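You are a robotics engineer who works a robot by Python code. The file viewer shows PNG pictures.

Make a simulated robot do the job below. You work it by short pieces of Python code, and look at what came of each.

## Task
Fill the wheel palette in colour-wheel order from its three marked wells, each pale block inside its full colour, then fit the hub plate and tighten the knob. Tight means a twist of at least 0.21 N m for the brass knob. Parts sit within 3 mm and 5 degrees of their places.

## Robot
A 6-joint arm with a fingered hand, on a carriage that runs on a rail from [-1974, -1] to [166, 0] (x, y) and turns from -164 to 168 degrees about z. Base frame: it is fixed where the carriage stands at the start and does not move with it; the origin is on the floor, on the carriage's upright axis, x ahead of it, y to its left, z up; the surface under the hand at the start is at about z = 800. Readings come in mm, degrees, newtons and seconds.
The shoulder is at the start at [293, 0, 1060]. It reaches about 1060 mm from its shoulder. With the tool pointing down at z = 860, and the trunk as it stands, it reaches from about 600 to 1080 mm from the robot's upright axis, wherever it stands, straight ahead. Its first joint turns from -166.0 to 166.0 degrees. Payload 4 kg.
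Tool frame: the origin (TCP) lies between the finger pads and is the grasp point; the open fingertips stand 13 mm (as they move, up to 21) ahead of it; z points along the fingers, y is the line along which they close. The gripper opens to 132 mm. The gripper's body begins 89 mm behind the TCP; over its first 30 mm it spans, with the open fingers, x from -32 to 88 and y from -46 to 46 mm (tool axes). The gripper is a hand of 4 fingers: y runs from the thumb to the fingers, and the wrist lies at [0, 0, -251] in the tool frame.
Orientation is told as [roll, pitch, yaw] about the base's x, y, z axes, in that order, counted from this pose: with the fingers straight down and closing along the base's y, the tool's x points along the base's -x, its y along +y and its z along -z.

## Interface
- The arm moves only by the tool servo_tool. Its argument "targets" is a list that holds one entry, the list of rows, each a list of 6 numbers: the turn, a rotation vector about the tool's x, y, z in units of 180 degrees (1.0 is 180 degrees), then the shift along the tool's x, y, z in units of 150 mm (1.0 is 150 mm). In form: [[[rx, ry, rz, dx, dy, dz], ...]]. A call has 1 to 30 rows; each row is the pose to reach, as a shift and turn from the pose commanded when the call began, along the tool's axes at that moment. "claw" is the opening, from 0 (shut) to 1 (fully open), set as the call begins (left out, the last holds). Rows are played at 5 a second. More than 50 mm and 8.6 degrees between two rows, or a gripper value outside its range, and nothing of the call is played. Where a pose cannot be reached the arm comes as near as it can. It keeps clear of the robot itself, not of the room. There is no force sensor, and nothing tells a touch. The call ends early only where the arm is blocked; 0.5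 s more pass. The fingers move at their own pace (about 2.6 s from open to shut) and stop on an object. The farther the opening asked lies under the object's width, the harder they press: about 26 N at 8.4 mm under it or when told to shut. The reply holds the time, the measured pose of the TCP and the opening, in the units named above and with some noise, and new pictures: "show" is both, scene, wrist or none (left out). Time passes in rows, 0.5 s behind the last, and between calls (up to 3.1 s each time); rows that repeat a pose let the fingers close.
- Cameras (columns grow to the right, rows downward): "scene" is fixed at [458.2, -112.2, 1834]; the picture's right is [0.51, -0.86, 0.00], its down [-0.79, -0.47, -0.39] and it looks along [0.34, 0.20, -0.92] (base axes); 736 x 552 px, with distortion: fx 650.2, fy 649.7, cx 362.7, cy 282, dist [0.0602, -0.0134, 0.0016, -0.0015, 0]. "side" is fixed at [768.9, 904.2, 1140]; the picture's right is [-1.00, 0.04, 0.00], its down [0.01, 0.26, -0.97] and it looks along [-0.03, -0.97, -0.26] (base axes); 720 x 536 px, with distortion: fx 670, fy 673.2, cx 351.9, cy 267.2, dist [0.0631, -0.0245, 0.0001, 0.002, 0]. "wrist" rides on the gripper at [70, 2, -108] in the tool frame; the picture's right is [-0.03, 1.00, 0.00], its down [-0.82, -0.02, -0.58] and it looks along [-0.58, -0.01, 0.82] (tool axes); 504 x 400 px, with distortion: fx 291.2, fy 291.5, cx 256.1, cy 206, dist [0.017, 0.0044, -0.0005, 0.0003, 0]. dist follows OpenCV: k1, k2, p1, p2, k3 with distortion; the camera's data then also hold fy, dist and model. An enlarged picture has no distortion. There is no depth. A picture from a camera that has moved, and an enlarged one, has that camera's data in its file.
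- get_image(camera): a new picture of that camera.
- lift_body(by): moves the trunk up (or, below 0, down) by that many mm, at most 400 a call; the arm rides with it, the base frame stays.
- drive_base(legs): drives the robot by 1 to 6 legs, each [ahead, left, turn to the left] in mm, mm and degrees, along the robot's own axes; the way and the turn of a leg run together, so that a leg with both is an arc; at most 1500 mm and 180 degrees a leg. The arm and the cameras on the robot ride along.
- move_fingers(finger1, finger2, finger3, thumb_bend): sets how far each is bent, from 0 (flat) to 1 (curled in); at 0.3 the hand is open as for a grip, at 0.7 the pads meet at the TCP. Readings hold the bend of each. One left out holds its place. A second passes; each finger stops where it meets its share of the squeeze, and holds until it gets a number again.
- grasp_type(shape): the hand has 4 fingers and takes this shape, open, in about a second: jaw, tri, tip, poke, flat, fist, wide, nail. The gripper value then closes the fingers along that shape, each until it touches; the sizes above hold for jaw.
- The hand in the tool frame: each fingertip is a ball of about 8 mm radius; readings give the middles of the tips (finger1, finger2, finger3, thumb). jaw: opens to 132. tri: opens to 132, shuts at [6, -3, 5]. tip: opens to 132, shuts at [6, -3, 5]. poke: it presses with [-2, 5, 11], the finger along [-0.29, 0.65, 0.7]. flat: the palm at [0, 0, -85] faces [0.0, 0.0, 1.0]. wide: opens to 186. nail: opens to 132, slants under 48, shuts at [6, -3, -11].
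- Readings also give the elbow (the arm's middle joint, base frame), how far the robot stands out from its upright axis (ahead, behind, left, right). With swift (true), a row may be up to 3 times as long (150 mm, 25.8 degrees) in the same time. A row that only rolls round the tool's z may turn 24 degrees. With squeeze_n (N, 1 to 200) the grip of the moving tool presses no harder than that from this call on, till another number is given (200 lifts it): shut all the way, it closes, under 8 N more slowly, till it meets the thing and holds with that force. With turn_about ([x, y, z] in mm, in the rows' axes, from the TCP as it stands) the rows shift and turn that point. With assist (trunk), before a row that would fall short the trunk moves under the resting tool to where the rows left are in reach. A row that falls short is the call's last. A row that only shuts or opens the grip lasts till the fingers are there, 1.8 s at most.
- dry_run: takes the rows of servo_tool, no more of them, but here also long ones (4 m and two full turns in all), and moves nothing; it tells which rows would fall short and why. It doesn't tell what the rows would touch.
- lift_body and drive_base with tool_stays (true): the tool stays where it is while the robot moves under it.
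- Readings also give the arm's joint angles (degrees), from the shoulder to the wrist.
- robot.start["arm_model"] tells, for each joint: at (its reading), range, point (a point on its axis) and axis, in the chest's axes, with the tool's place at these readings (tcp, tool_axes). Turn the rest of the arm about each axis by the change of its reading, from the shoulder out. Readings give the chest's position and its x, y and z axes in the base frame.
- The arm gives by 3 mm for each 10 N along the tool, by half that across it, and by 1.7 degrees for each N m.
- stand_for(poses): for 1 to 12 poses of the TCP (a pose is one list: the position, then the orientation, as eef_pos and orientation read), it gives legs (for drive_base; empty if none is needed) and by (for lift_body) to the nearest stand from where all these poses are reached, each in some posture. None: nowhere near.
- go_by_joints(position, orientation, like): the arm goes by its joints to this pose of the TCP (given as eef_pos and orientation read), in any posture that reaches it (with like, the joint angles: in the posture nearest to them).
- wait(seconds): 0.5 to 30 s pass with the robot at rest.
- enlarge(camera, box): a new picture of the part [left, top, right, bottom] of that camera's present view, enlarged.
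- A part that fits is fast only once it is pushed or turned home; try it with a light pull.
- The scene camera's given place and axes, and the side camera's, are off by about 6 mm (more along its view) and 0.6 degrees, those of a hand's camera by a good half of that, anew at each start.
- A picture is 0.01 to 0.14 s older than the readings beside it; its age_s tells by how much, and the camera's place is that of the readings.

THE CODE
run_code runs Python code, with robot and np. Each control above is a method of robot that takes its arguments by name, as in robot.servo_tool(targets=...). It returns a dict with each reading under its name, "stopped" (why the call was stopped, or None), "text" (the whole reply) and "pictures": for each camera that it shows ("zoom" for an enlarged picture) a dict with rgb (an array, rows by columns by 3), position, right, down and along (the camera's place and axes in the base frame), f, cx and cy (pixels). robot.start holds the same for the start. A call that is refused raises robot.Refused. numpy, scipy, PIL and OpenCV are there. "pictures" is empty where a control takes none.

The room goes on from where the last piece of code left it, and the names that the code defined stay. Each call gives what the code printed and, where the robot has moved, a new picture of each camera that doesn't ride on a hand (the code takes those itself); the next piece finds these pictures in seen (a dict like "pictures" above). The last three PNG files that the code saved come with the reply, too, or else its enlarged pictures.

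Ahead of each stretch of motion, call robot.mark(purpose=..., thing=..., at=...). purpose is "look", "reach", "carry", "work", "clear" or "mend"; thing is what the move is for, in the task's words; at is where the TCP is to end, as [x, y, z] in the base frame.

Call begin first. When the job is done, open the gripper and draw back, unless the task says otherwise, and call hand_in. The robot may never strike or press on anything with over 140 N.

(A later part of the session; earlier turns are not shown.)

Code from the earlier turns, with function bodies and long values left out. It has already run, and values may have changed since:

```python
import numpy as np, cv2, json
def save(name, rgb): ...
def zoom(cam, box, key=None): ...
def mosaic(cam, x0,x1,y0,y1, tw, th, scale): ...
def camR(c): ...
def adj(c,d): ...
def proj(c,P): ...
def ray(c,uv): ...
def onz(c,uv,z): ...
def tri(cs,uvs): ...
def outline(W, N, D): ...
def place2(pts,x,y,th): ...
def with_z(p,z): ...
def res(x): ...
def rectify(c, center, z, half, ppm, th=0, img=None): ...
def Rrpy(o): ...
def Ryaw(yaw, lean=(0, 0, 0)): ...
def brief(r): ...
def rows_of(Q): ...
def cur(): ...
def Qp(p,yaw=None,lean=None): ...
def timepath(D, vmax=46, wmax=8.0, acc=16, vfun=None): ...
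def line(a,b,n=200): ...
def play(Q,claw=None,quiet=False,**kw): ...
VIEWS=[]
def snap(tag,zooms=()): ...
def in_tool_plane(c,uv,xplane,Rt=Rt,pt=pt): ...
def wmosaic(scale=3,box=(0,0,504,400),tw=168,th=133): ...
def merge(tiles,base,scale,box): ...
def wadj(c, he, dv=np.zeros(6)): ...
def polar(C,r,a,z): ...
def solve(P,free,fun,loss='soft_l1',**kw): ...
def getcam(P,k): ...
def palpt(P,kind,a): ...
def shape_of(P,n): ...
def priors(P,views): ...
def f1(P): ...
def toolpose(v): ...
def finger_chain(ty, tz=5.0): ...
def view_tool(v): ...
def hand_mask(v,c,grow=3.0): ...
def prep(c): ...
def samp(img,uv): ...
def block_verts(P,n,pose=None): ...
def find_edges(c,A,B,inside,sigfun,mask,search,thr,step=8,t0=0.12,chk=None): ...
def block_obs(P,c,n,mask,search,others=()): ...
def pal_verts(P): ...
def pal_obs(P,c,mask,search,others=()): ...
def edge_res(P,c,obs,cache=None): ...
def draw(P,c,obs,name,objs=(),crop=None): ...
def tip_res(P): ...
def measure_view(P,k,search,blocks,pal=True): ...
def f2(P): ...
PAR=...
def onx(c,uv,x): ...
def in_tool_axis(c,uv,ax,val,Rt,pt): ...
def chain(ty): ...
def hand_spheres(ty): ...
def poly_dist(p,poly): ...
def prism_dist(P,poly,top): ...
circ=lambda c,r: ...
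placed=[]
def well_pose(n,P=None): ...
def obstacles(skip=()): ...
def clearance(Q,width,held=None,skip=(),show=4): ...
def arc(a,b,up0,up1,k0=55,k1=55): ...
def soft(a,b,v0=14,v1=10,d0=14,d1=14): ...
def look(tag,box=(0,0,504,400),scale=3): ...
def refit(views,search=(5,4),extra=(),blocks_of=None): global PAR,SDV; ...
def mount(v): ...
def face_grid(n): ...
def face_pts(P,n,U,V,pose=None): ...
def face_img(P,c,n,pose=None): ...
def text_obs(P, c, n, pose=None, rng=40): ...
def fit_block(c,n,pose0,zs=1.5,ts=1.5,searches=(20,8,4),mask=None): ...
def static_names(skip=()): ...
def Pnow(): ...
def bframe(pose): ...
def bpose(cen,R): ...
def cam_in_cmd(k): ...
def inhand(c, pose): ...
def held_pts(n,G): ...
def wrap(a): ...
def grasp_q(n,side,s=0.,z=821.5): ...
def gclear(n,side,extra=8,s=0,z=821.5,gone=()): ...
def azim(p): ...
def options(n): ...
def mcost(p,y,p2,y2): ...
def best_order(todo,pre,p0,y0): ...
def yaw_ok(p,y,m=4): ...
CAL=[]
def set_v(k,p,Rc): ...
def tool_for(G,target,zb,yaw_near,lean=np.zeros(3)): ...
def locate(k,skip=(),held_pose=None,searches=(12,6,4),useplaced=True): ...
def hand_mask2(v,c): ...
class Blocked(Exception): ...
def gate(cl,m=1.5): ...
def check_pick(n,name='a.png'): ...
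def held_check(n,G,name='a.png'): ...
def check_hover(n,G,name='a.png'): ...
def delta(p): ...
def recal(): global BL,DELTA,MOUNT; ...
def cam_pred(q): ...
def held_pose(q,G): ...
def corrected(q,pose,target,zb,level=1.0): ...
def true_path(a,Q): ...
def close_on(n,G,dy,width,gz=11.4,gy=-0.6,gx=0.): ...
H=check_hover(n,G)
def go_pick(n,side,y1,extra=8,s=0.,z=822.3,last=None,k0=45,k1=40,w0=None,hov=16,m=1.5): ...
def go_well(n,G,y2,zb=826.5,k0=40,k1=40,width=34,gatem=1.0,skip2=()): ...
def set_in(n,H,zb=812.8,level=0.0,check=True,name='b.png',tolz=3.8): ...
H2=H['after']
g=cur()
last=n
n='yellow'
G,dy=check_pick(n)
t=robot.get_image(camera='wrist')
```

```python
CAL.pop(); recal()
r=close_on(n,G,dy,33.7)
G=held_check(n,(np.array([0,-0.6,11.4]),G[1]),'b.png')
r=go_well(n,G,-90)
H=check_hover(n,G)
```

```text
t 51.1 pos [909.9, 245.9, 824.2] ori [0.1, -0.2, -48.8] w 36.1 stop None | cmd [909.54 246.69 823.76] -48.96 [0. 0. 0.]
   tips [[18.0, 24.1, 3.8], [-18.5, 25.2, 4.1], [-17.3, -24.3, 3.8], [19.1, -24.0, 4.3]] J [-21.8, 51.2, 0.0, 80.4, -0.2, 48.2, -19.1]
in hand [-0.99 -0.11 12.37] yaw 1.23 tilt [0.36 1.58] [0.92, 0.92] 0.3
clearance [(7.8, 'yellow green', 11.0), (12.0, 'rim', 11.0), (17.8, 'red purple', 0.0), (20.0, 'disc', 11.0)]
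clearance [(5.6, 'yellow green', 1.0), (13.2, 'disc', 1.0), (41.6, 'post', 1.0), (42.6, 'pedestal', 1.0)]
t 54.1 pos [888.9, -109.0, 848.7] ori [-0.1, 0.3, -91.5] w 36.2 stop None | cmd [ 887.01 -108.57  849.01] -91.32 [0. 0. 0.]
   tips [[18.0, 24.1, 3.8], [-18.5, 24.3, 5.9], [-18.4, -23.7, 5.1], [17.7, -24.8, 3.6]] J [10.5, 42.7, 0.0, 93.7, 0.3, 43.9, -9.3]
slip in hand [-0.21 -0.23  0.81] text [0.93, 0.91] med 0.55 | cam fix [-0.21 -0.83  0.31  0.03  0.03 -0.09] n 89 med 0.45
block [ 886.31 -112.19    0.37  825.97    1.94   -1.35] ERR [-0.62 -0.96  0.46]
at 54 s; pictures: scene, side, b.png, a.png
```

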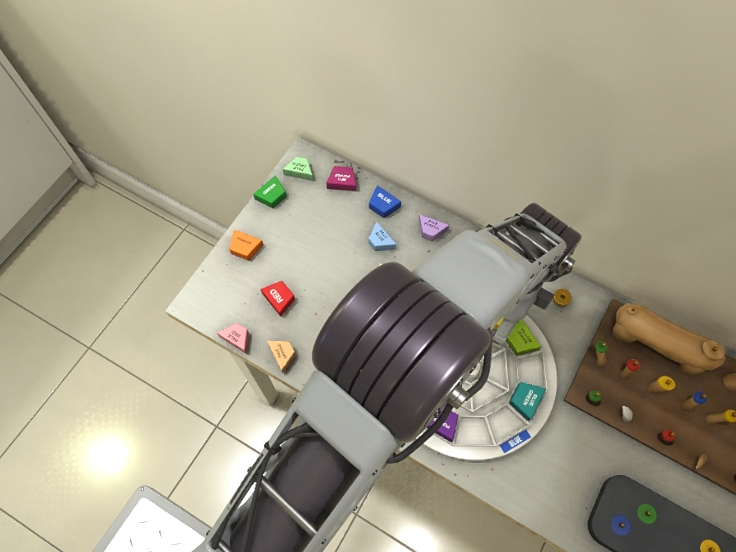

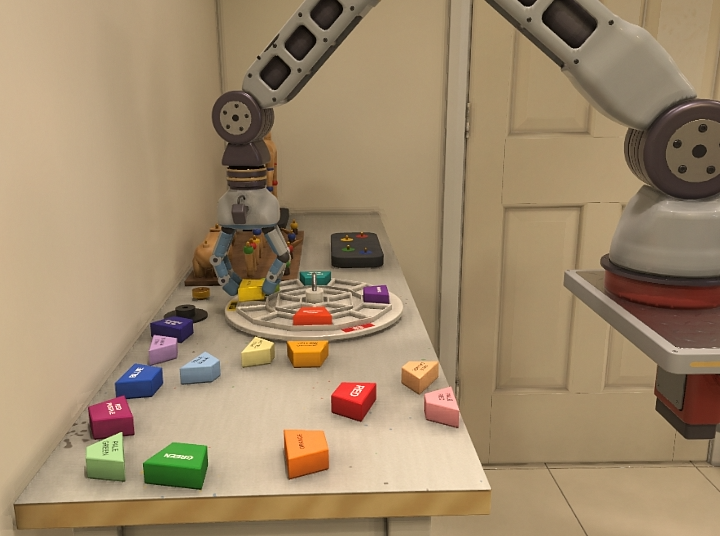

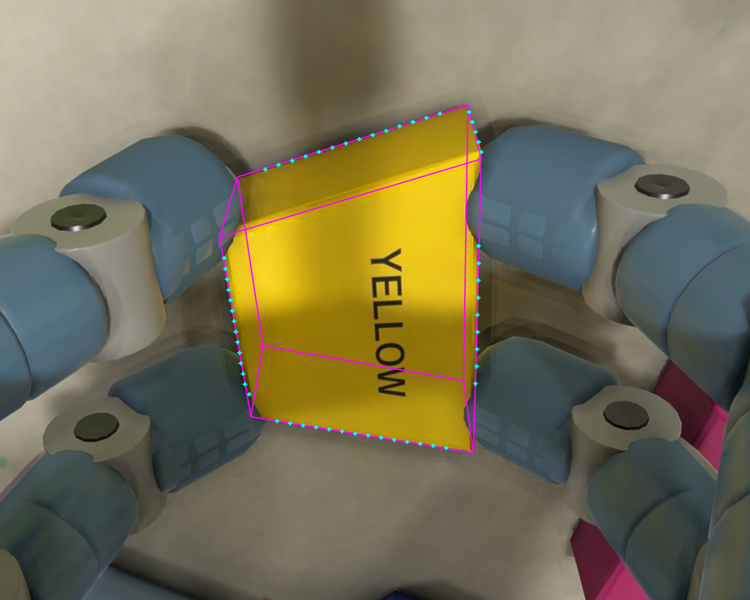

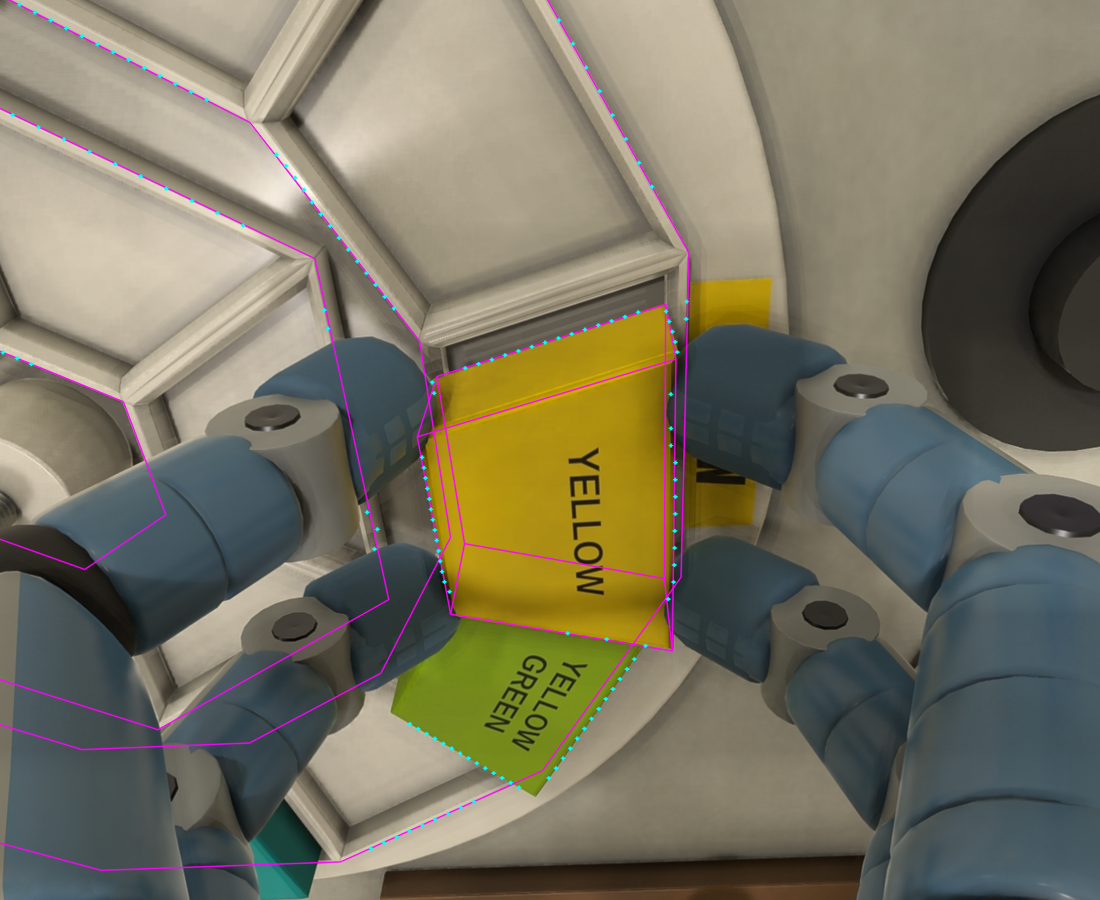

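```python
set_in(n,H)
for n_,side in (('red purple',1),('blue purple',0),('blue',0),('pale purple',0),('pale green',1)):
    for s_ in (0,8,15,22,30,36,42):
        print(n_,s_,[(d,k_) for d,k_,_ in gclear(n_,side,extra=7,s=s_,z=821.5,gone=['pale blue'] if n_=='blue' else ['green'] if n_=='pale green' else [])][:3])
```

```text
t 55.2 pos [889.1, -107.6, 836.4] ori [-0.1, 0.3, -91.5] w 35.9 stop None | cmd [ 887.65 -107.61  835.99] -91.78 [0. 0. 0.]
   tips [[18.0, 24.1, 3.8], [-18.5, 24.3, 5.9], [-18.4, -23.7, 5.1], [17.7, -24.8, 3.6]] J [10.4, 43.8, 0.0, 93.7, 0.3, 42.6, -9.1]
slip in hand [-0.45 -0.02  0.33] text [0.93, 0.91] med 0.63 | cam fix [-0.48 -0.16  0.41 -0.08  0.    0.28] n 75 med 0.43
block [ 887.17 -111.28    0.09  812.83    1.7    -1.34] ERR [ 0.23 -0.05  0.18]
red purple 0 [(-20.8, 'wall'), (27.8, 'blue'), (36.7, 'pale green')]
red purple 8 [(-16.6, 'wall'), (26.8, 'blue'), (38.5, 'pale green')]
red purple 15 [(-12.3, 'wall'), (28.3, 'blue'), (38.5, 'pale green')]
red purple 22 [(-7.4, 'wall'), (33.8, 'blue'), (38.5, 'pale green')]
red purple 30 [(-3.1, 'wall'), (38.5, 'pale green'), (40.3, 'pale blue')]
red purple 36 [(-0.0, 'wall'), (37.3, 'pale blue'), (38.1, 'pale green')]
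red purple 42 [(2.8, 'wall'), (34.2, 'pale blue'), (37.3, 'pale green')]
blue purple 0 [(-1.3, 'wall'), (4.2, 'pale purple'), (9.5, 'hubflange')]
blue purple 8 [(2.6, 'wall'), (4.5, 'hubflange'), (6.1, 'pale purple')]
blue purple 15 [(1.2, 'hubboss'), (4.5, 'hubflange'), (6.0, 'wall')]
blue purple 22 [(-0.2, 'hubboss'), (4.5, 'hubflange'), (7.9, 'disc')]
blue purple 30 [(-1.1, 'disc'), (4.5, 'hubflange'), (7.4, 'hubboss')]
blue purple 36 [(-3.5, 'disc'), (3.6, 'rim'), (6.2, 'hubflange')]
blue purple 42 [(-3.5, 'disc'), (-3.2, 'rim'), (2.3, 'yellow')]
blue 0 [(-11.9, 'wall'), (38.4, 'red purple'), (43.5, 'pale purple')]
blue 8 [(-7.3, 'wall'), (43.5, 'pale purple'), (44.8, 'red purple')]
blue 15 [(-2.5, 'wall'), (43.5, 'pale purple'), (44.8, 'red purple')]
blue 22 [(2.8, 'wall'), (43.5, 'pale purple'), (44.8, 'red purple')]
blue 30 [(7.4, 'wall'), (43.3, 'pale purple'), (44.8, 'red purple')]
blue 36 [(10.7, 'wall'), (43.0, 'pale purple'), (44.4, 'red purple')]
blue 42 [(13.5, 'wall'), (42.3, 'red purple'), (42.6, 'pale purple')]
pale purple 0 [(-7.1, 'wall'), (20.5, 'blue purple'), (21.2, 'pale blue')]
pale purple 8 [(-2.7, 'wall'), (18.2, 'pale blue'), (29.1, 'blue purple')]
pale purple 15 [(1.7, 'wall'), (18.3, 'pale blue'), (34.6, 'pale yellow')]
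pale purple 22 [(6.8, 'wall'), (23.0, 'pale blue'), (24.8, 'pale yellow')]
pale purple 30 [(12.3, 'wall'), (14.0, 'pale yellow'), (33.8, 'pale blue')]
pale purple 36 [(4.2, 'pale yellow'), (15.3, 'wall'), (30.4, 'disc')]
pale purple 42 [(-6.1, 'pale yellow'), (19.0, 'wall'), (22.0, 'disc')]
pale green 0 [(0.1, 'wall'), (30.6, 'red purple'), (108.5, 'orange')]
pale green 8 [(4.3, 'wall'), (34.2, 'red purple'), (96.9, 'orange')]
pale green 15 [(8.6, 'wall'), (38.4, 'red purple'), (85.9, 'orange')]
pale green 22 [(13.5, 'wall'), (38.4, 'red purple'), (74.6, 'orange')]
pale green 30 [(18.8, 'wall'), (38.4, 'red purple'), (62.5, 'orange')]
pale green 36 [(21.7, 'wall'), (38.2, 'red purple'), (54.0, 'orange')]
pale green 42 [(25.3, 'wall'), (37.7, 'red purple'), (44.4, 'orange')]
at 55 s; pictures: scene, side, b.png
```

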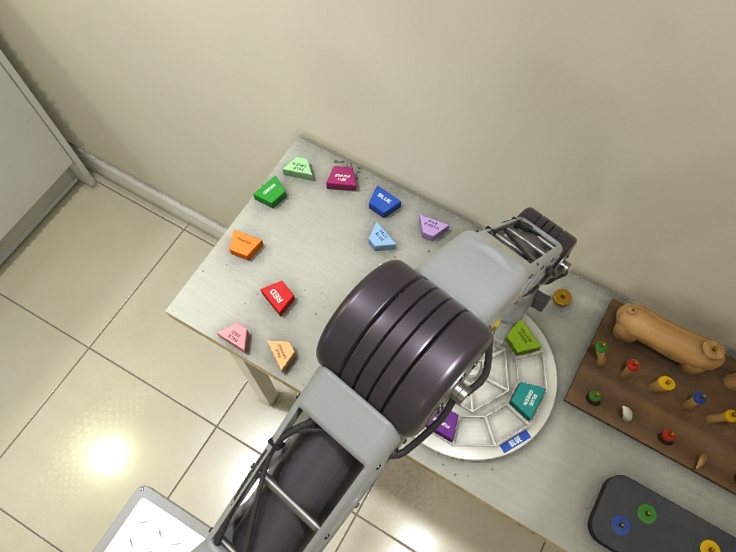

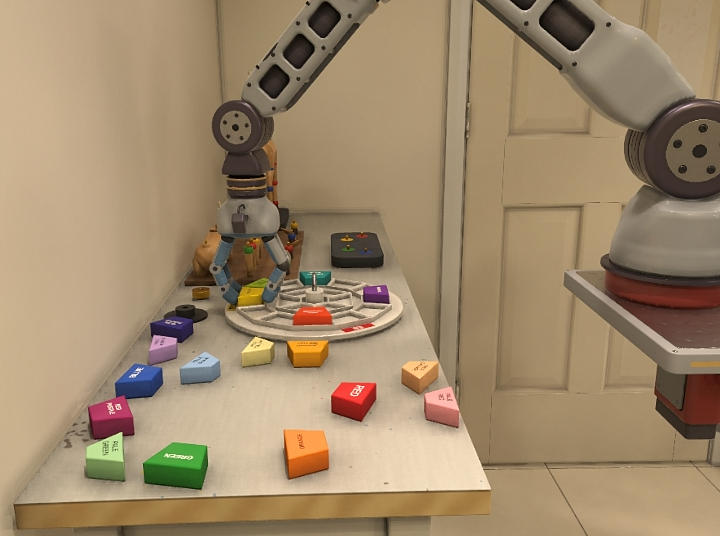

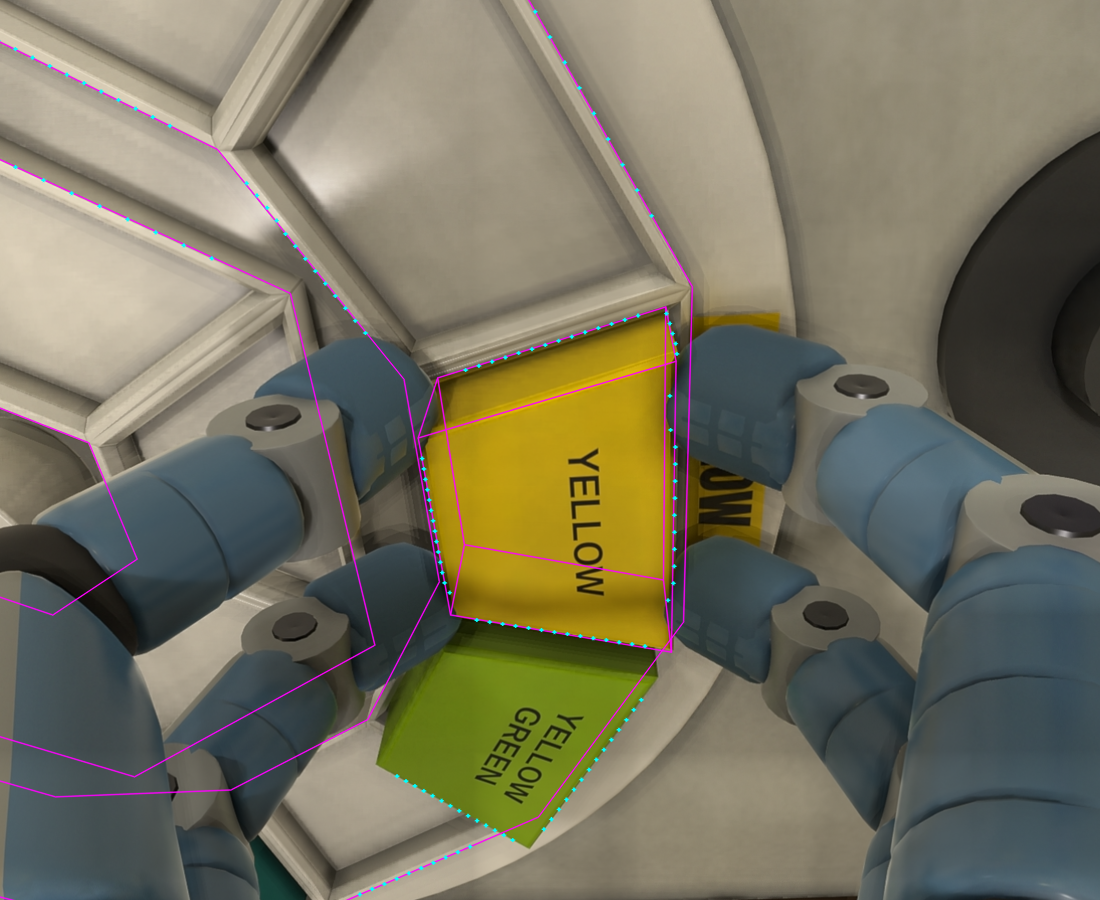

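```python
def go_pick(n,side,y1,extra=8,s=0.,z=821.3,last=None,k0=45,k1=40,w0=None,hov=17,m=1.5):
    a=cur(); g=grasp_q(n,side,s,z); g[3]=y1+wrap(g[3]-y1); gt=g.copy(); g[:3]-=delta(g); g[2]+=hov
    width=min(132,shape_of(PAR,n)[2]+extra+2*s)
    for kk in range(0,90,10):
        Q=timepath(arc(a,g,16,4,k0+kk,k1+kk),vfun=soft(a,g,14,14,12,10)); Qt=true_path(a,Q)
        far=np.linalg.norm(Qt[:,:2]-Qt[0,:2],axis=1)>0.3; i0=max(np.argmax(far)-1,0)
        cl=clearance(Qt[i0:],width)
        if cl[0][0]>=5 or cl[0][1] in ('wall',n,last): break
    gate(cl,m); gate(clearance([Qt[-1],gt],width,skip=[n]),m)
    robot.mark(purpose='clear',thing=(last or 'last')+' block',at=[float(a[0]),float(a[1]),float(a[2])+16])
    if w0 is None:
        a1=a.copy()
        if width>55: a1[2]+=1.5
        robot.mark(purpose='reach',thing=n+' block',at=[float(x) for x in g[:3]])
        return play(np.r_[[a1],Q],claw=width/132)
    j=int(np.argmax(Q[:,2]>a[2]+15))+1
    play(np.r_[[a],Q[:j]],claw=w0/132,quiet=True)
    robot.mark(purpose='reach',thing=n+' block',at=[float(x) for x in g[:3]])
    return play(Q[j:],claw=width/132)
last=n; n='red purple'
r=go_pick(n,1,-64.9,extra=7,s=43.7,last=last)
G,dy=check_pick(n)
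p=zoom('side',[20,300,240,464]); save('b.png',p['rgb'])
```

```text
clearance [(2.8, 'wall', 11.0), (5.8, 'pedestal', 0.0), (8.1, 'red purple', 11.0), (10.8, 'rim', 0.0)]
clearance [(2.8, 'wall', 0.0), (33.6, 'pale blue', 1.0), (36.6, 'pale green', 1.0), (53.1, 'blue', 1.0)]
t 58.2 pos [956.9, 235.0, 838.9] ori [-0.2, 0.1, -65.2] w 130.3 stop None | cmd [956.   235.87 838.91] -64.94 [0. 0. 0.]
   tips [[18.0, 73.8, 4.7], [-17.8, 74.0, 5.0], [-18.0, -74.7, 5.3], [19.1, -73.8, 5.0]] J [-19.5, 55.4, 0.0, 68.7, 0.1, 56.0, -5.5]
cam fix [ 0.78 -0.08  0.5   0.02 -0.09 -0.15] n 141 med 0.63 | block [ 0.15 -0.09 -0.22 -0.2 ] in tool [ 0.41 43.09 28.36] yaw -0.07 [0.95, 0.93]
at 58 s; pictures: scene, side, a.png, b.png
```

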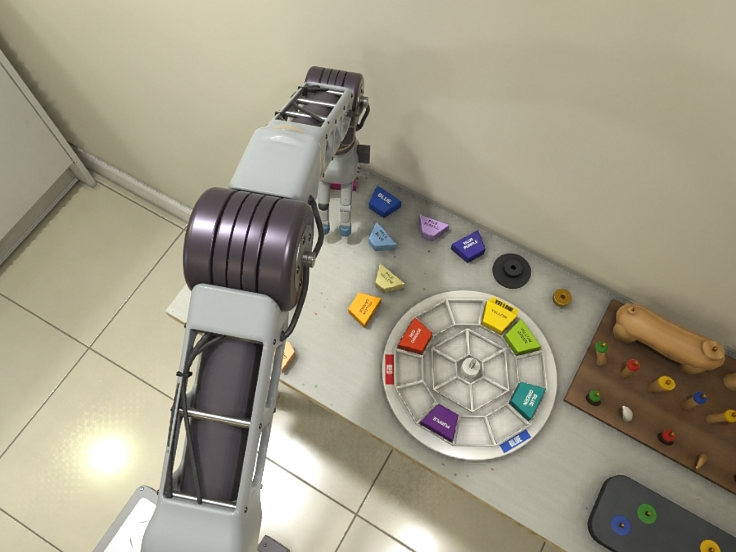

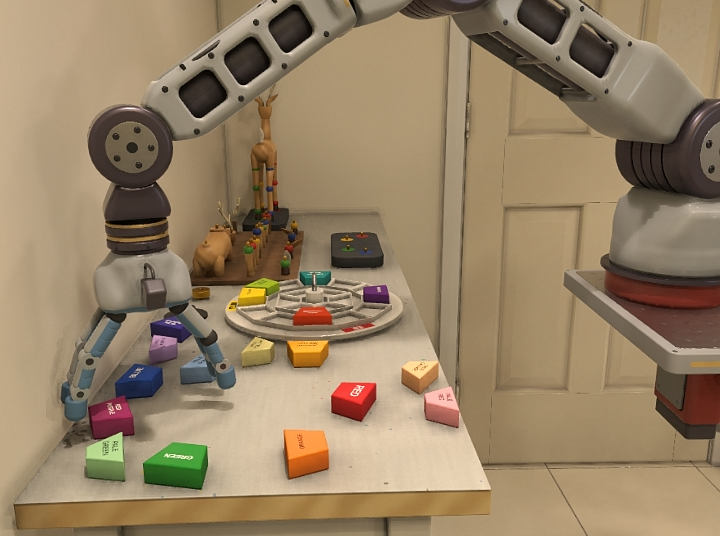

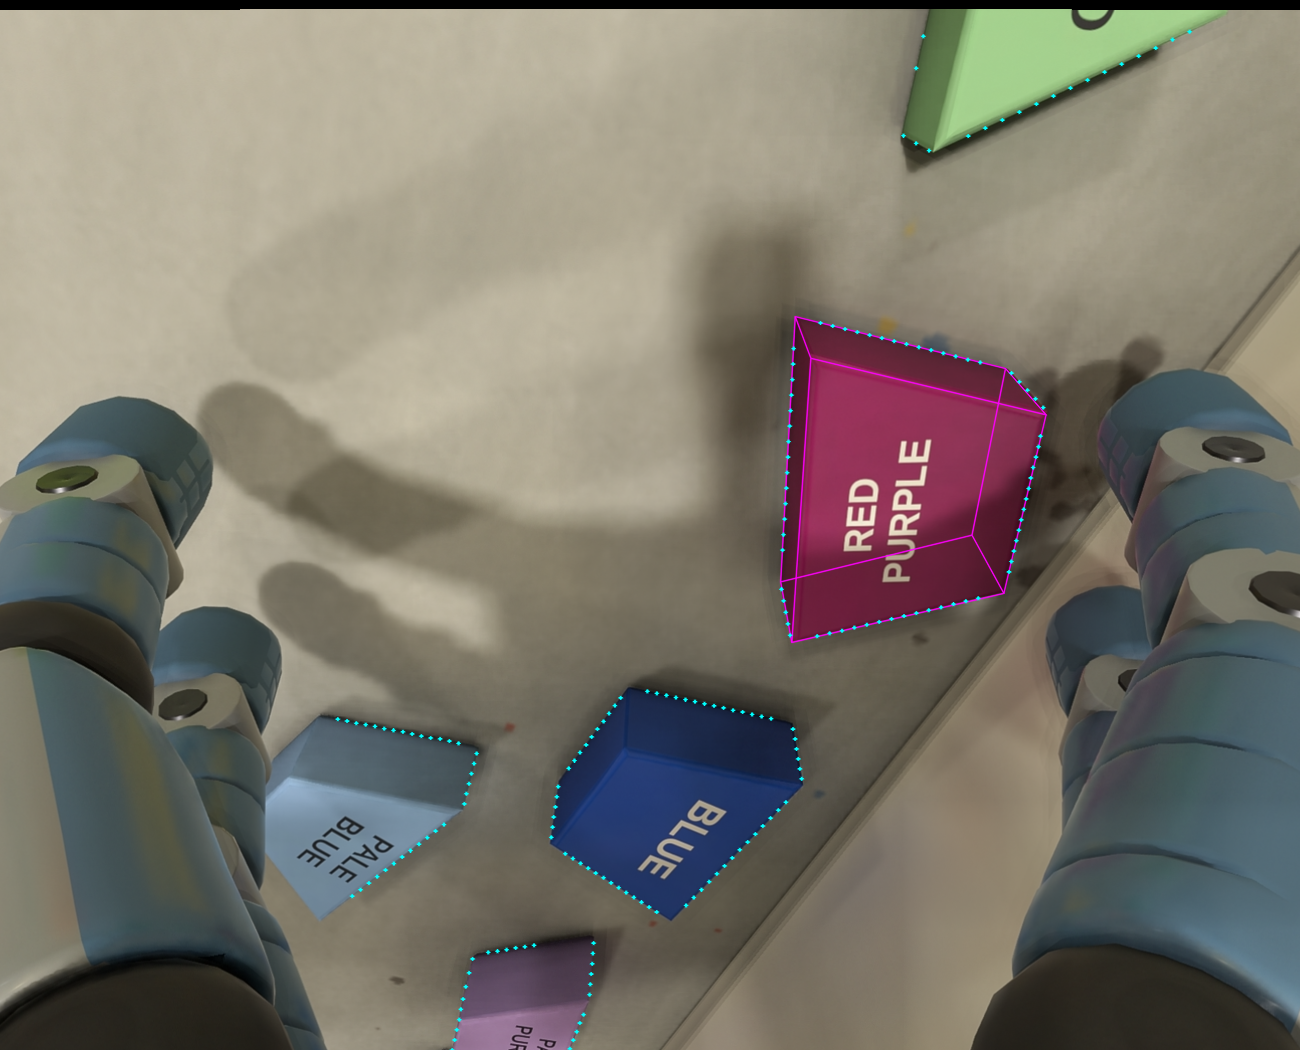

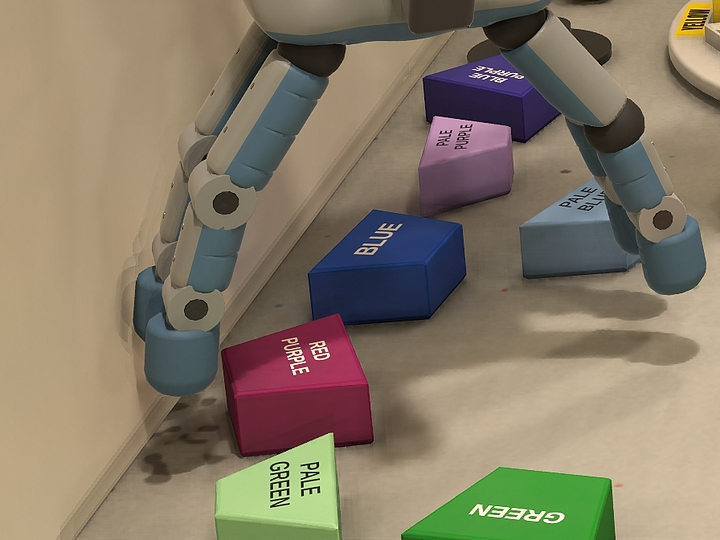

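```python
r=close_on(n,G,dy,33.7,gz=10.0,gy=43.2,gx=-0.2)
print(r['text'])
k=look('after draw'); save('a.png',VIEWS[k]['M']['rgb'][200:900,300:1300])
```

```text
t 61.9 pos [956.7, 237.0, 819.8] ori [-0.1, 0.1, -65.2] w 37.6 stop None | cmd [955.64 236.37 820.55] -65.01 [0. 0. 0.]
   tips [[18.5, 20.5, 3.8], [-18.0, 23.5, 4.9], [-18.3, -25.8, 5.0], [19.5, -27.6, 5.5]] J [-19.6, 56.7, 0.0, 69.0, 0.2, 54.3, -5.4]
clock: 61.9
eef_pos: [956.7, 237.0, 819.8]
orientation: [-0.1, 0.1, -65.2]
width: 37.6
shape: tri
bend: [0.62, 0.61, 0.59, 0.57]
fingertips: [[18.5, 20.5, 3.8], [-18.0, 23.5, 4.9], [-18.3, -25.8, 5.0], [19.5, -27.6, 5.5]]
joint angles: [-19.6, 56.7, 0.0, 69.0, 0.2, 54.3, -5.4]
elbow: [647.7, 125.5, 1260.3]
joints allow a turn about the tool's z of: [170.0, -160.0]
trunk travel left (down, up): [-375.0, 253.0]
robot x, y, heading: [-3.8, 0.7, -0.1]
stands out: [1025.0, 2204.0, 327.0, 238.0]
chest position: [292.9, 1.5, 1060.4]
chest axes: [[1.0, 0.0, 0.0], [0.0, 1.0, 0.0], [0.0, 0.0, 1.0]]
at 62 s; pictures: scene, side, a.png
```

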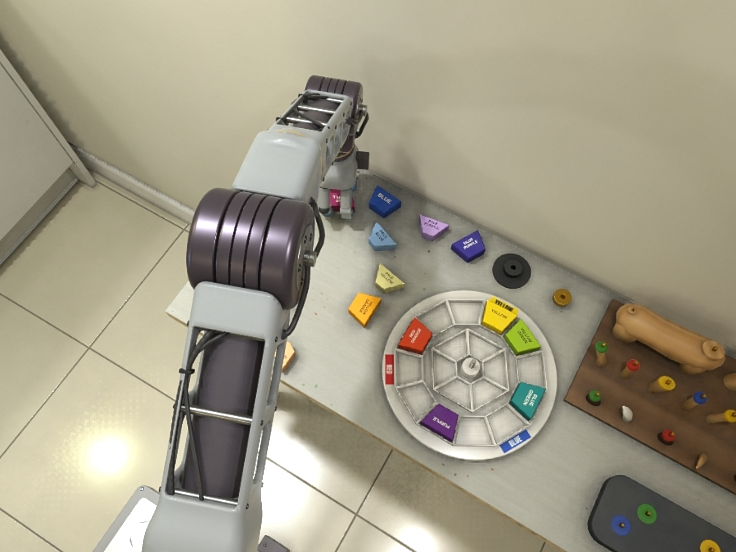

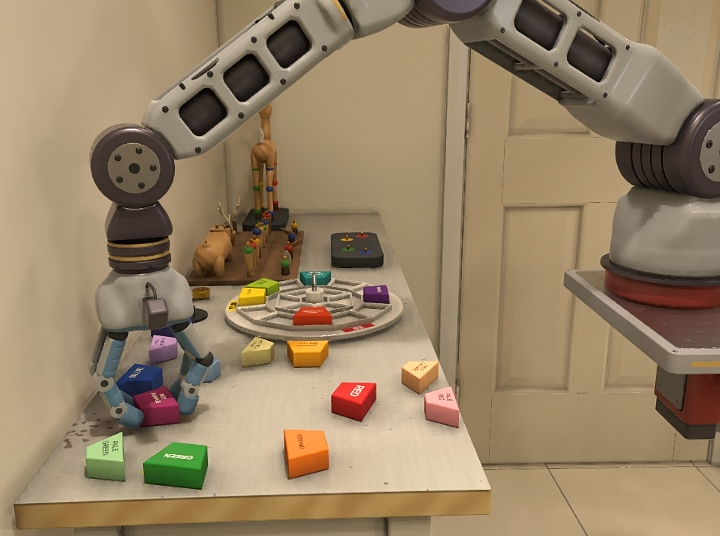

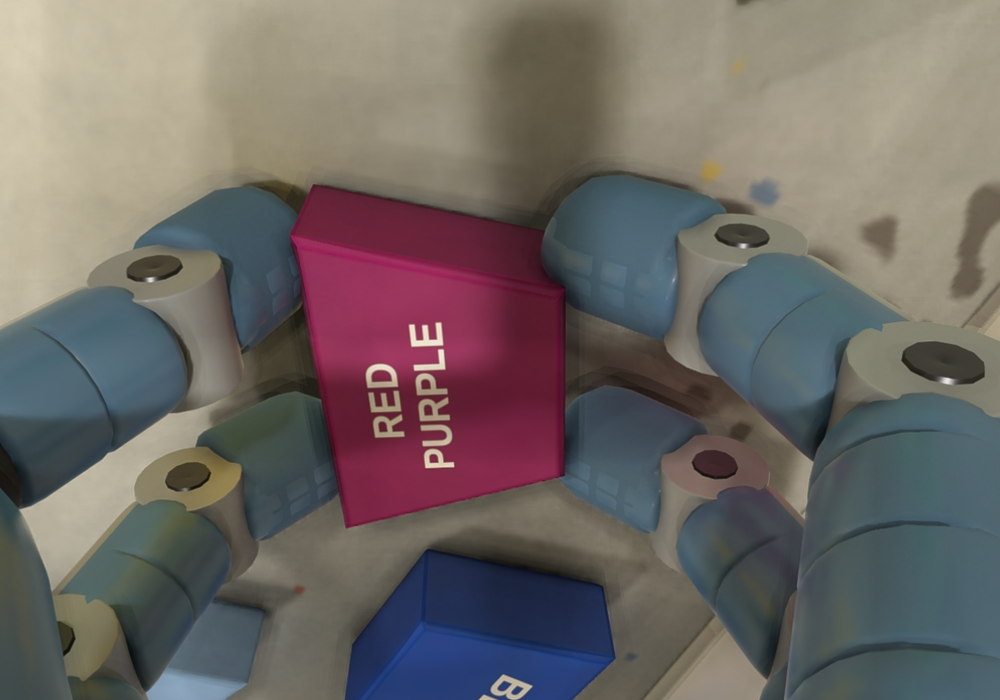

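```python
G=held_check(n,(np.array([-1,-2.,10.2]),G[1]),'b.png')
r=go_well(n,G,-120)
H=check_hover(n,G)
```

```text
in hand [-2.43 -2.21  9.1 ] yaw 1.6 tilt [0.56 2.36] [0.92, 0.92] 0.4
clearance [(7.9, 'purple', 11.0), (11.9, 'rim', 11.0), (19.8, 'pale blue', 2.5), (19.9, 'disc', 11.0)]
clearance [(4.1, 'purple', 1.0), (12.5, 'disc', 1.0), (34.4, 'red orange', 1.0), (39.2, 'post', 1.0)]
t 65.0 pos [710.1, -61.1, 844.0] ori [-0.1, 0.1, -121.9] w 36.5 stop None | cmd [708.77 -60.33 844.97] -121.69 [0. 0. 0.]
   tips [[18.5, 20.5, 3.8], [-18.0, 23.5, 4.9], [-18.3, -25.8, 5.0], [19.3, -27.1, 3.6]] J [8.5, 26.8, 0.0, 128.4, 0.4, 24.9, 23.1]
slip in hand [-0.41  0.27  0.18] text [0.92, 0.92] med 0.47 | cam fix [ 0.09 -1.38 -1.03  0.18  0.15 -0.05] n 54 med 0.15
block [706.01 -63.96 149.54 825.21   2.02  -1.26] ERR [-0.27 -1.44 -0.37]
at 65 s; pictures: scene, side, b.png, a.png
```

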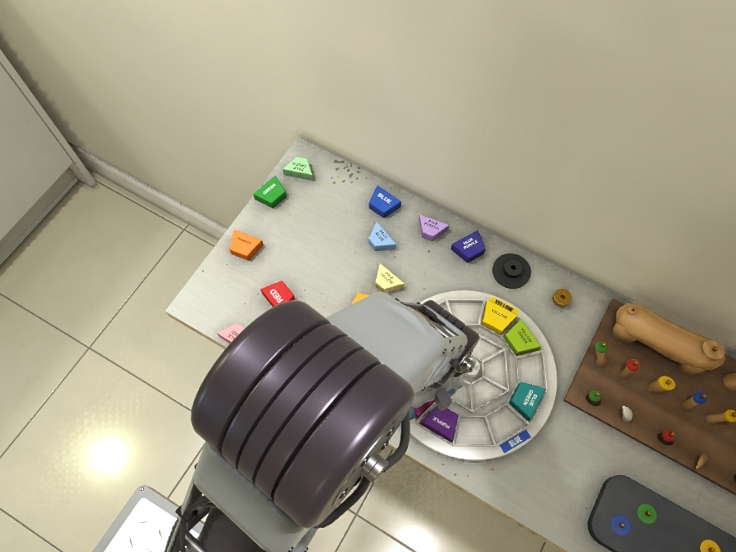

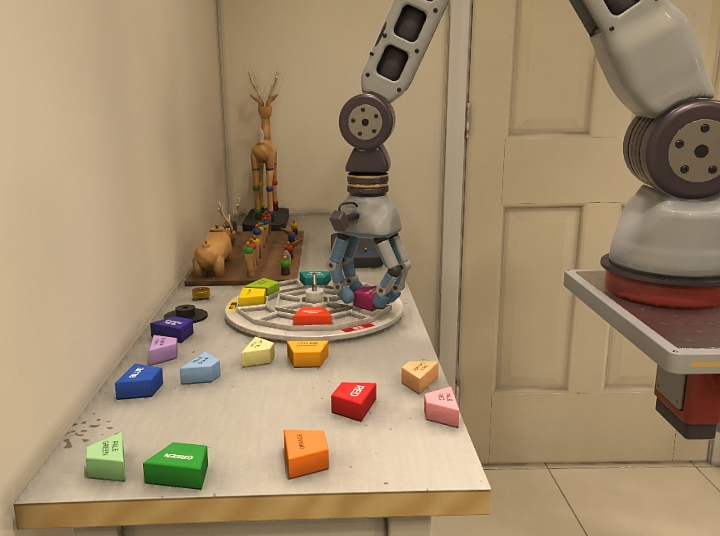

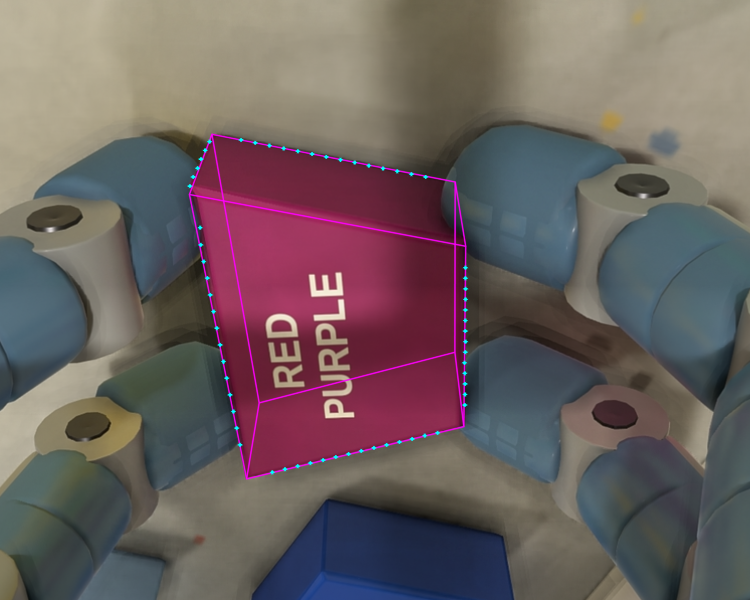

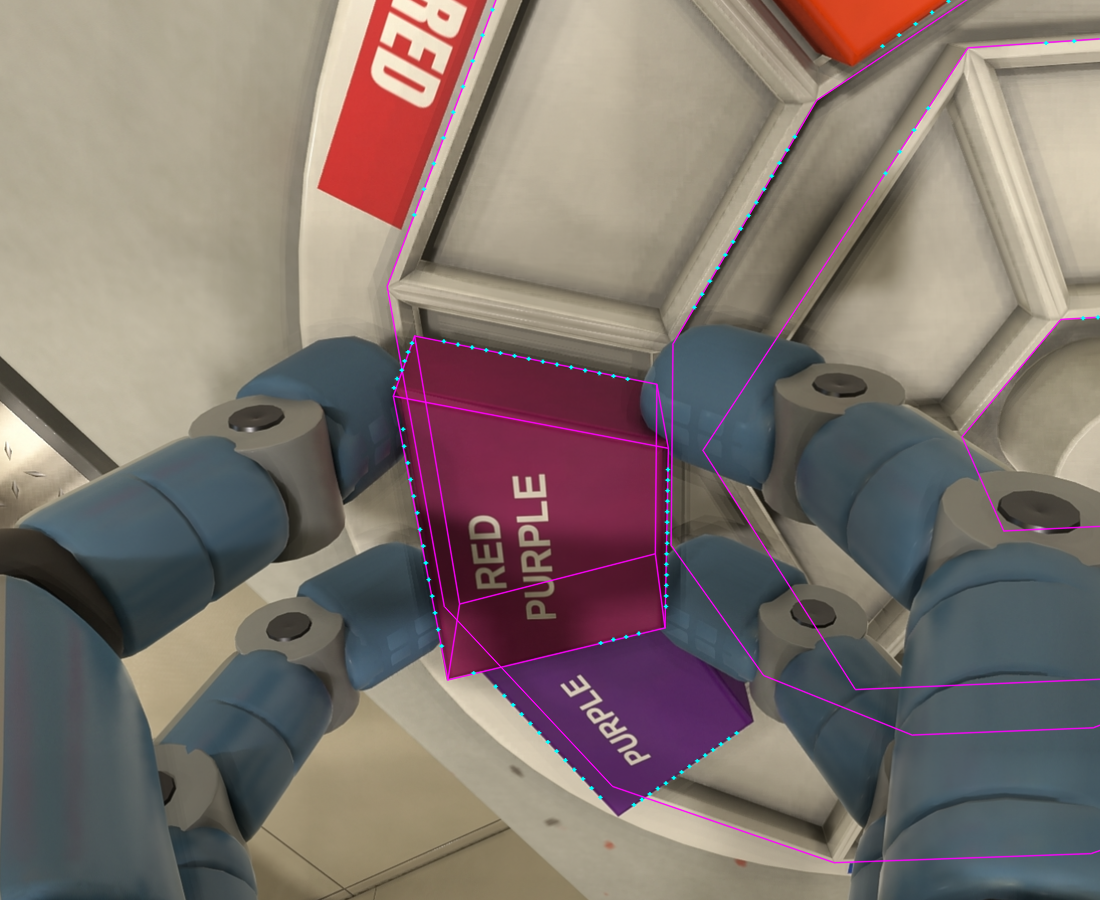

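```python
set_in(n,H,zb=813.8)
last=n; n='red'
r=go_pick(n,1,-110.9,last=last,extra=9)
G,dy=check_pick(n)
```

```text
t 66.0 pos [710.3, -58.6, 834.0] ori [0.1, 0.2, -121.3] w 37.0 stop None | cmd [709.02 -58.86 833.01] -121.31 [0. 0. 0.]
   tips [[18.5, 20.5, 3.8], [-18.0, 23.5, 4.9], [-18.3, -25.8, 5.0], [19.3, -27.1, 3.6]] J [8.2, 28.3, 0.0, 128.5, 0.4, 23.2, 22.8]
slip in hand [-0.29 -0.16 -0.05] text [0.92, 0.92] med 0.49 | cam fix [ 0.43 -0.53 -0.12  0.06  0.16  0.02] n 52 med 0.26
block [706.39 -62.17 149.89 814.34   2.08  -1.35] ERR [ 0.11  0.35 -0.02]
clearance [(2.5, 'red purple', 0.0), (7.3, 'purple', 0.0), (8.0, 'rim', 0.0), (8.8, 'red', 10.0)]
clearance [(23.6, 'pale red', 1.0), (31.9, 'pale orange', 1.0), (71.3, 'orange', 0.8), (71.3, 'yellow orange', 1.0)]
t 69.6 pos [741.9, 223.6, 836.7] ori [0.1, 0.0, -110.8] w 47.0 stop None | cmd [741.6  224.57 837.87] -110.88 [0. 0. 0.]
   tips [[18.4, 31.0, 4.9], [-17.5, 30.6, 4.7], [-17.9, -30.7, 5.0], [19.2, -30.3, 4.1]] J [-26.6, 34.1, 0.0, 114.4, -0.4, 31.4, 47.8]
cam fix [-0.3  -0.31 -0.84 -0.11  0.05 -0.15] n 55 med 0.51 | block [ 0.43 -0.42 -0.11 -0.  ] in tool [ 0.43  0.93 26.89] yaw 0.04 [0.99, 0.99]
at 70 s; pictures: scene, side, b.png, a.png
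```

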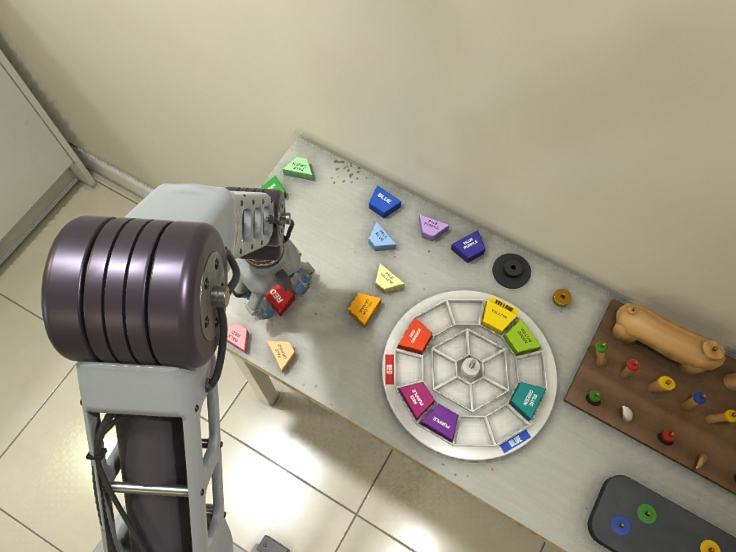

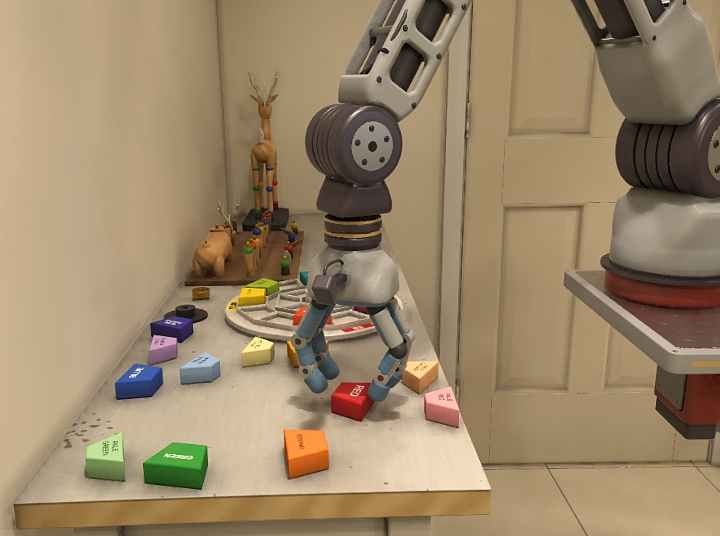

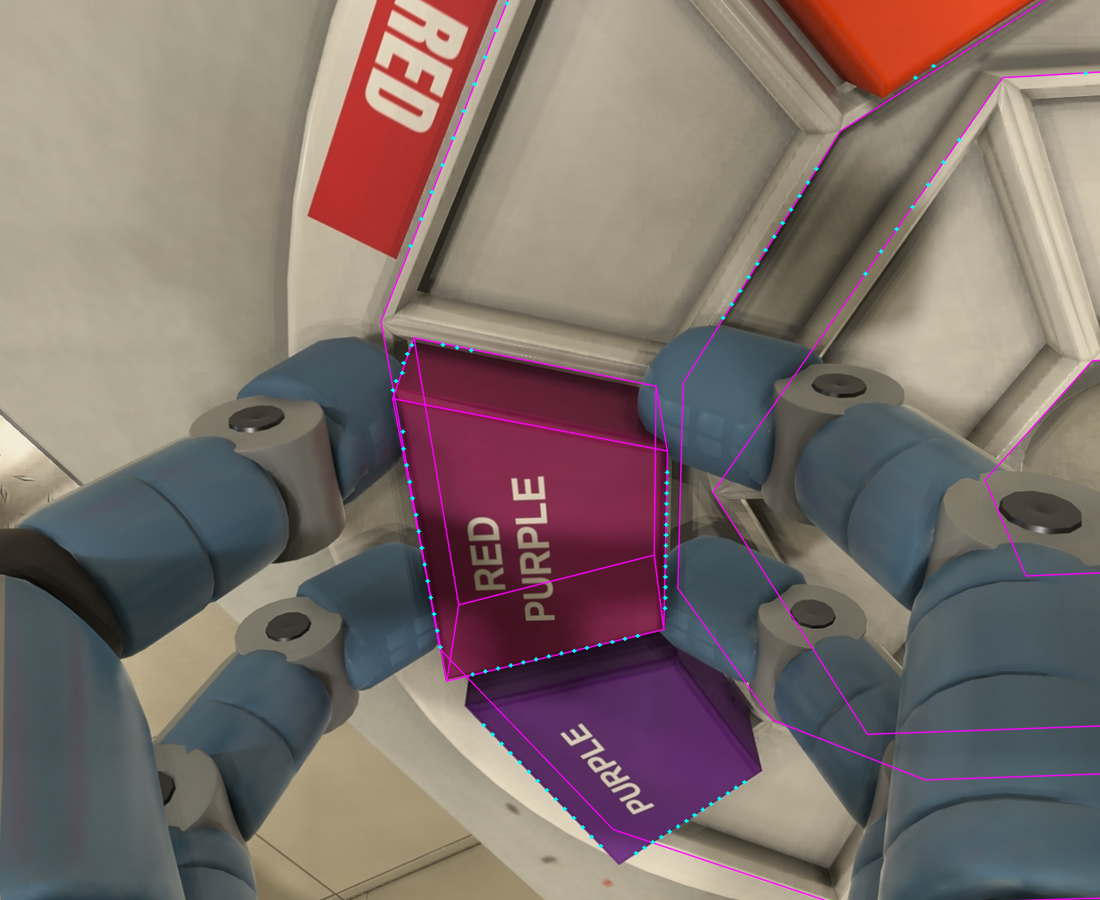

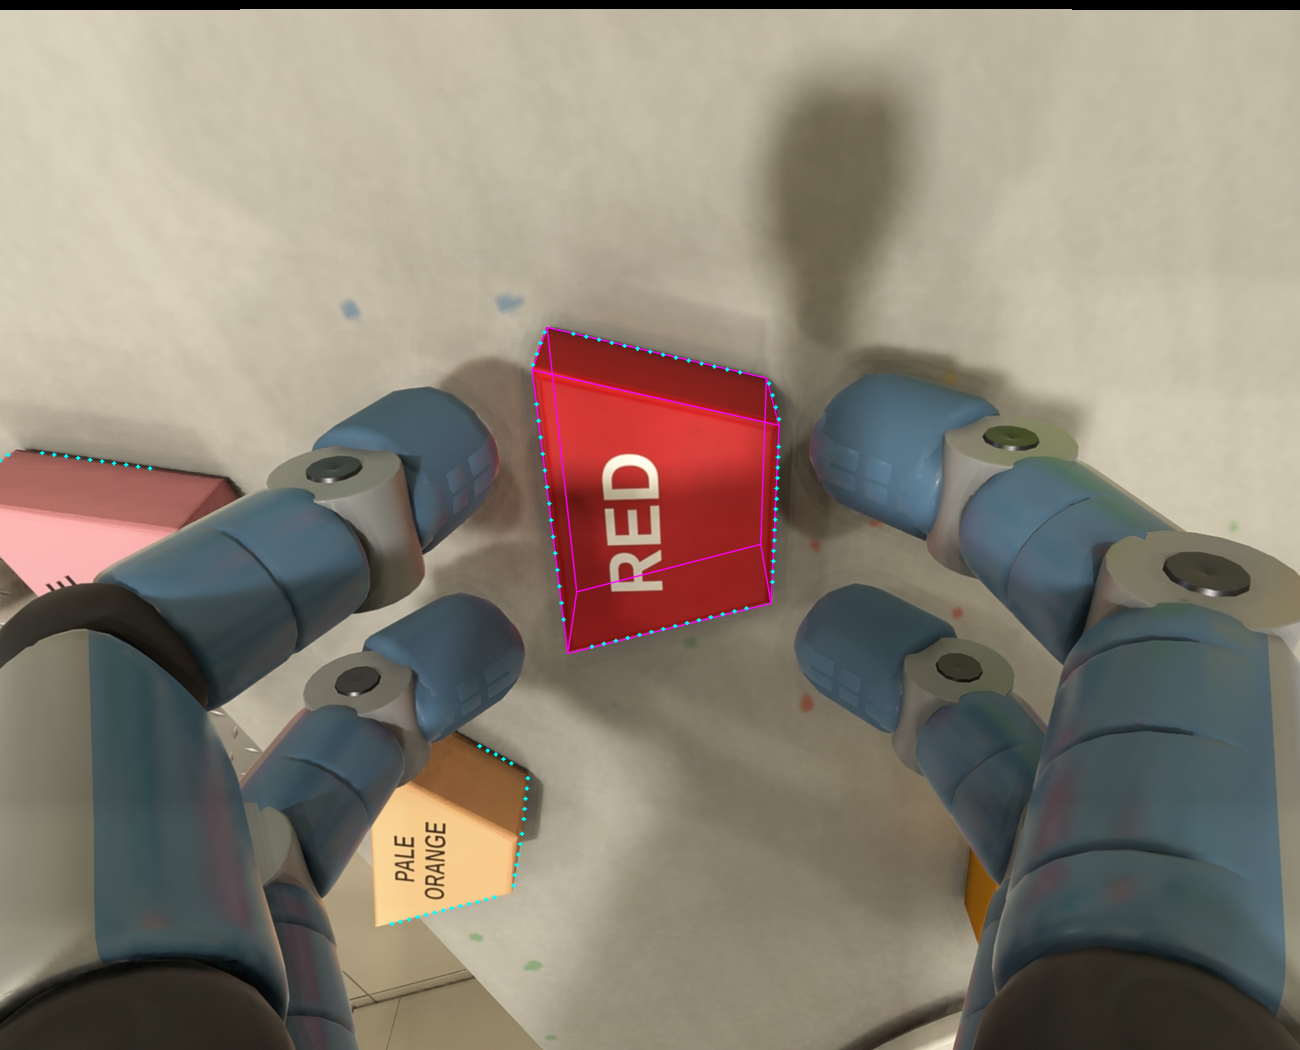

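```python
_save0=save
def save(name,rgb):
    rgb=np.asarray(rgb)
    if rgb.shape[1]>800: rgb=cv2.resize(rgb,(700,int(rgb.shape[0]*700/rgb.shape[1])),interpolation=cv2.INTER_AREA)
    _save0(name,rgb)
def grip_carry(n,G,dy,y2,width=33.7,gz=10.8,gy=-0.6,gx=0.2,zb=826.5,**kw):
    close_on(n,G,dy,width,gz=gz,gy=gy,gx=gx)
    G=held_check(n,(np.array([0,-0.6 if abs(gy)>4 else gy,gz]),G[1]),'/tmp/x.png')
    assert G[0][2]<13 and abs(G[0][0])<4,'poor grip'
    go_well(n,G,y2,zb=zb,**kw)
    return check_hover(n,G)
H=grip_carry(n,G,dy,-150)
```

```text
t 72.0 pos [743.1, 223.5, 820.7] ori [0.1, 0.1, -110.8] w 36.1 stop None | cmd [743.1  224.24 821.79] -110.84 [0. 0. 0.]
   tips [[17.8, 24.2, 3.8], [-18.1, 24.6, 4.2], [-17.8, -24.5, 5.1], [19.0, -25.1, 3.5]] J [-26.5, 36.0, 0.0, 114.3, -0.3, 29.6, 47.6]
in hand [ 0.19 -0.14 10.56] yaw 0.64 tilt [-0.41  2.47] [0.97, 0.98] 0.43
clearance [(7.0, 'red orange', 8.8), (8.0, 'red purple', 9.0), (11.2, 'rim', 9.0), (19.2, 'disc', 9.0)]
clearance [(3.0, 'red purple', 1.0), (3.7, 'red orange', 1.0), (12.8, 'disc', 1.0), (36.5, 'purple', 1.0)]
t 74.7 pos [741.5, -25.3, 848.9] ori [0.1, 0.1, -150.7] w 35.8 stop None | cmd [741.01 -25.89 846.61] -150.73 [0. 0. 0.]
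   tips [[17.5, 25.4, 4.1], [-18.2, 24.2, 4.0], [-17.8, -24.5, 5.1], [18.9, -24.9, 4.7]] J [3.3, 28.6, 0.0, 123.6, 0.0, 27.7, 57.4]
slip in hand [ 0.19  0.   -0.02] text [0.96, 0.98] med 0.47 | cam fix [-1.03  0.12  0.99  0.13 -0.05  0.44] n 56 med 0.49
block [741.28 -27.12 120.47 827.38   1.76  -1.92] ERR [-0.51  0.    0.56]
at 75 s; pictures: scene, side, x.png, a.png
```

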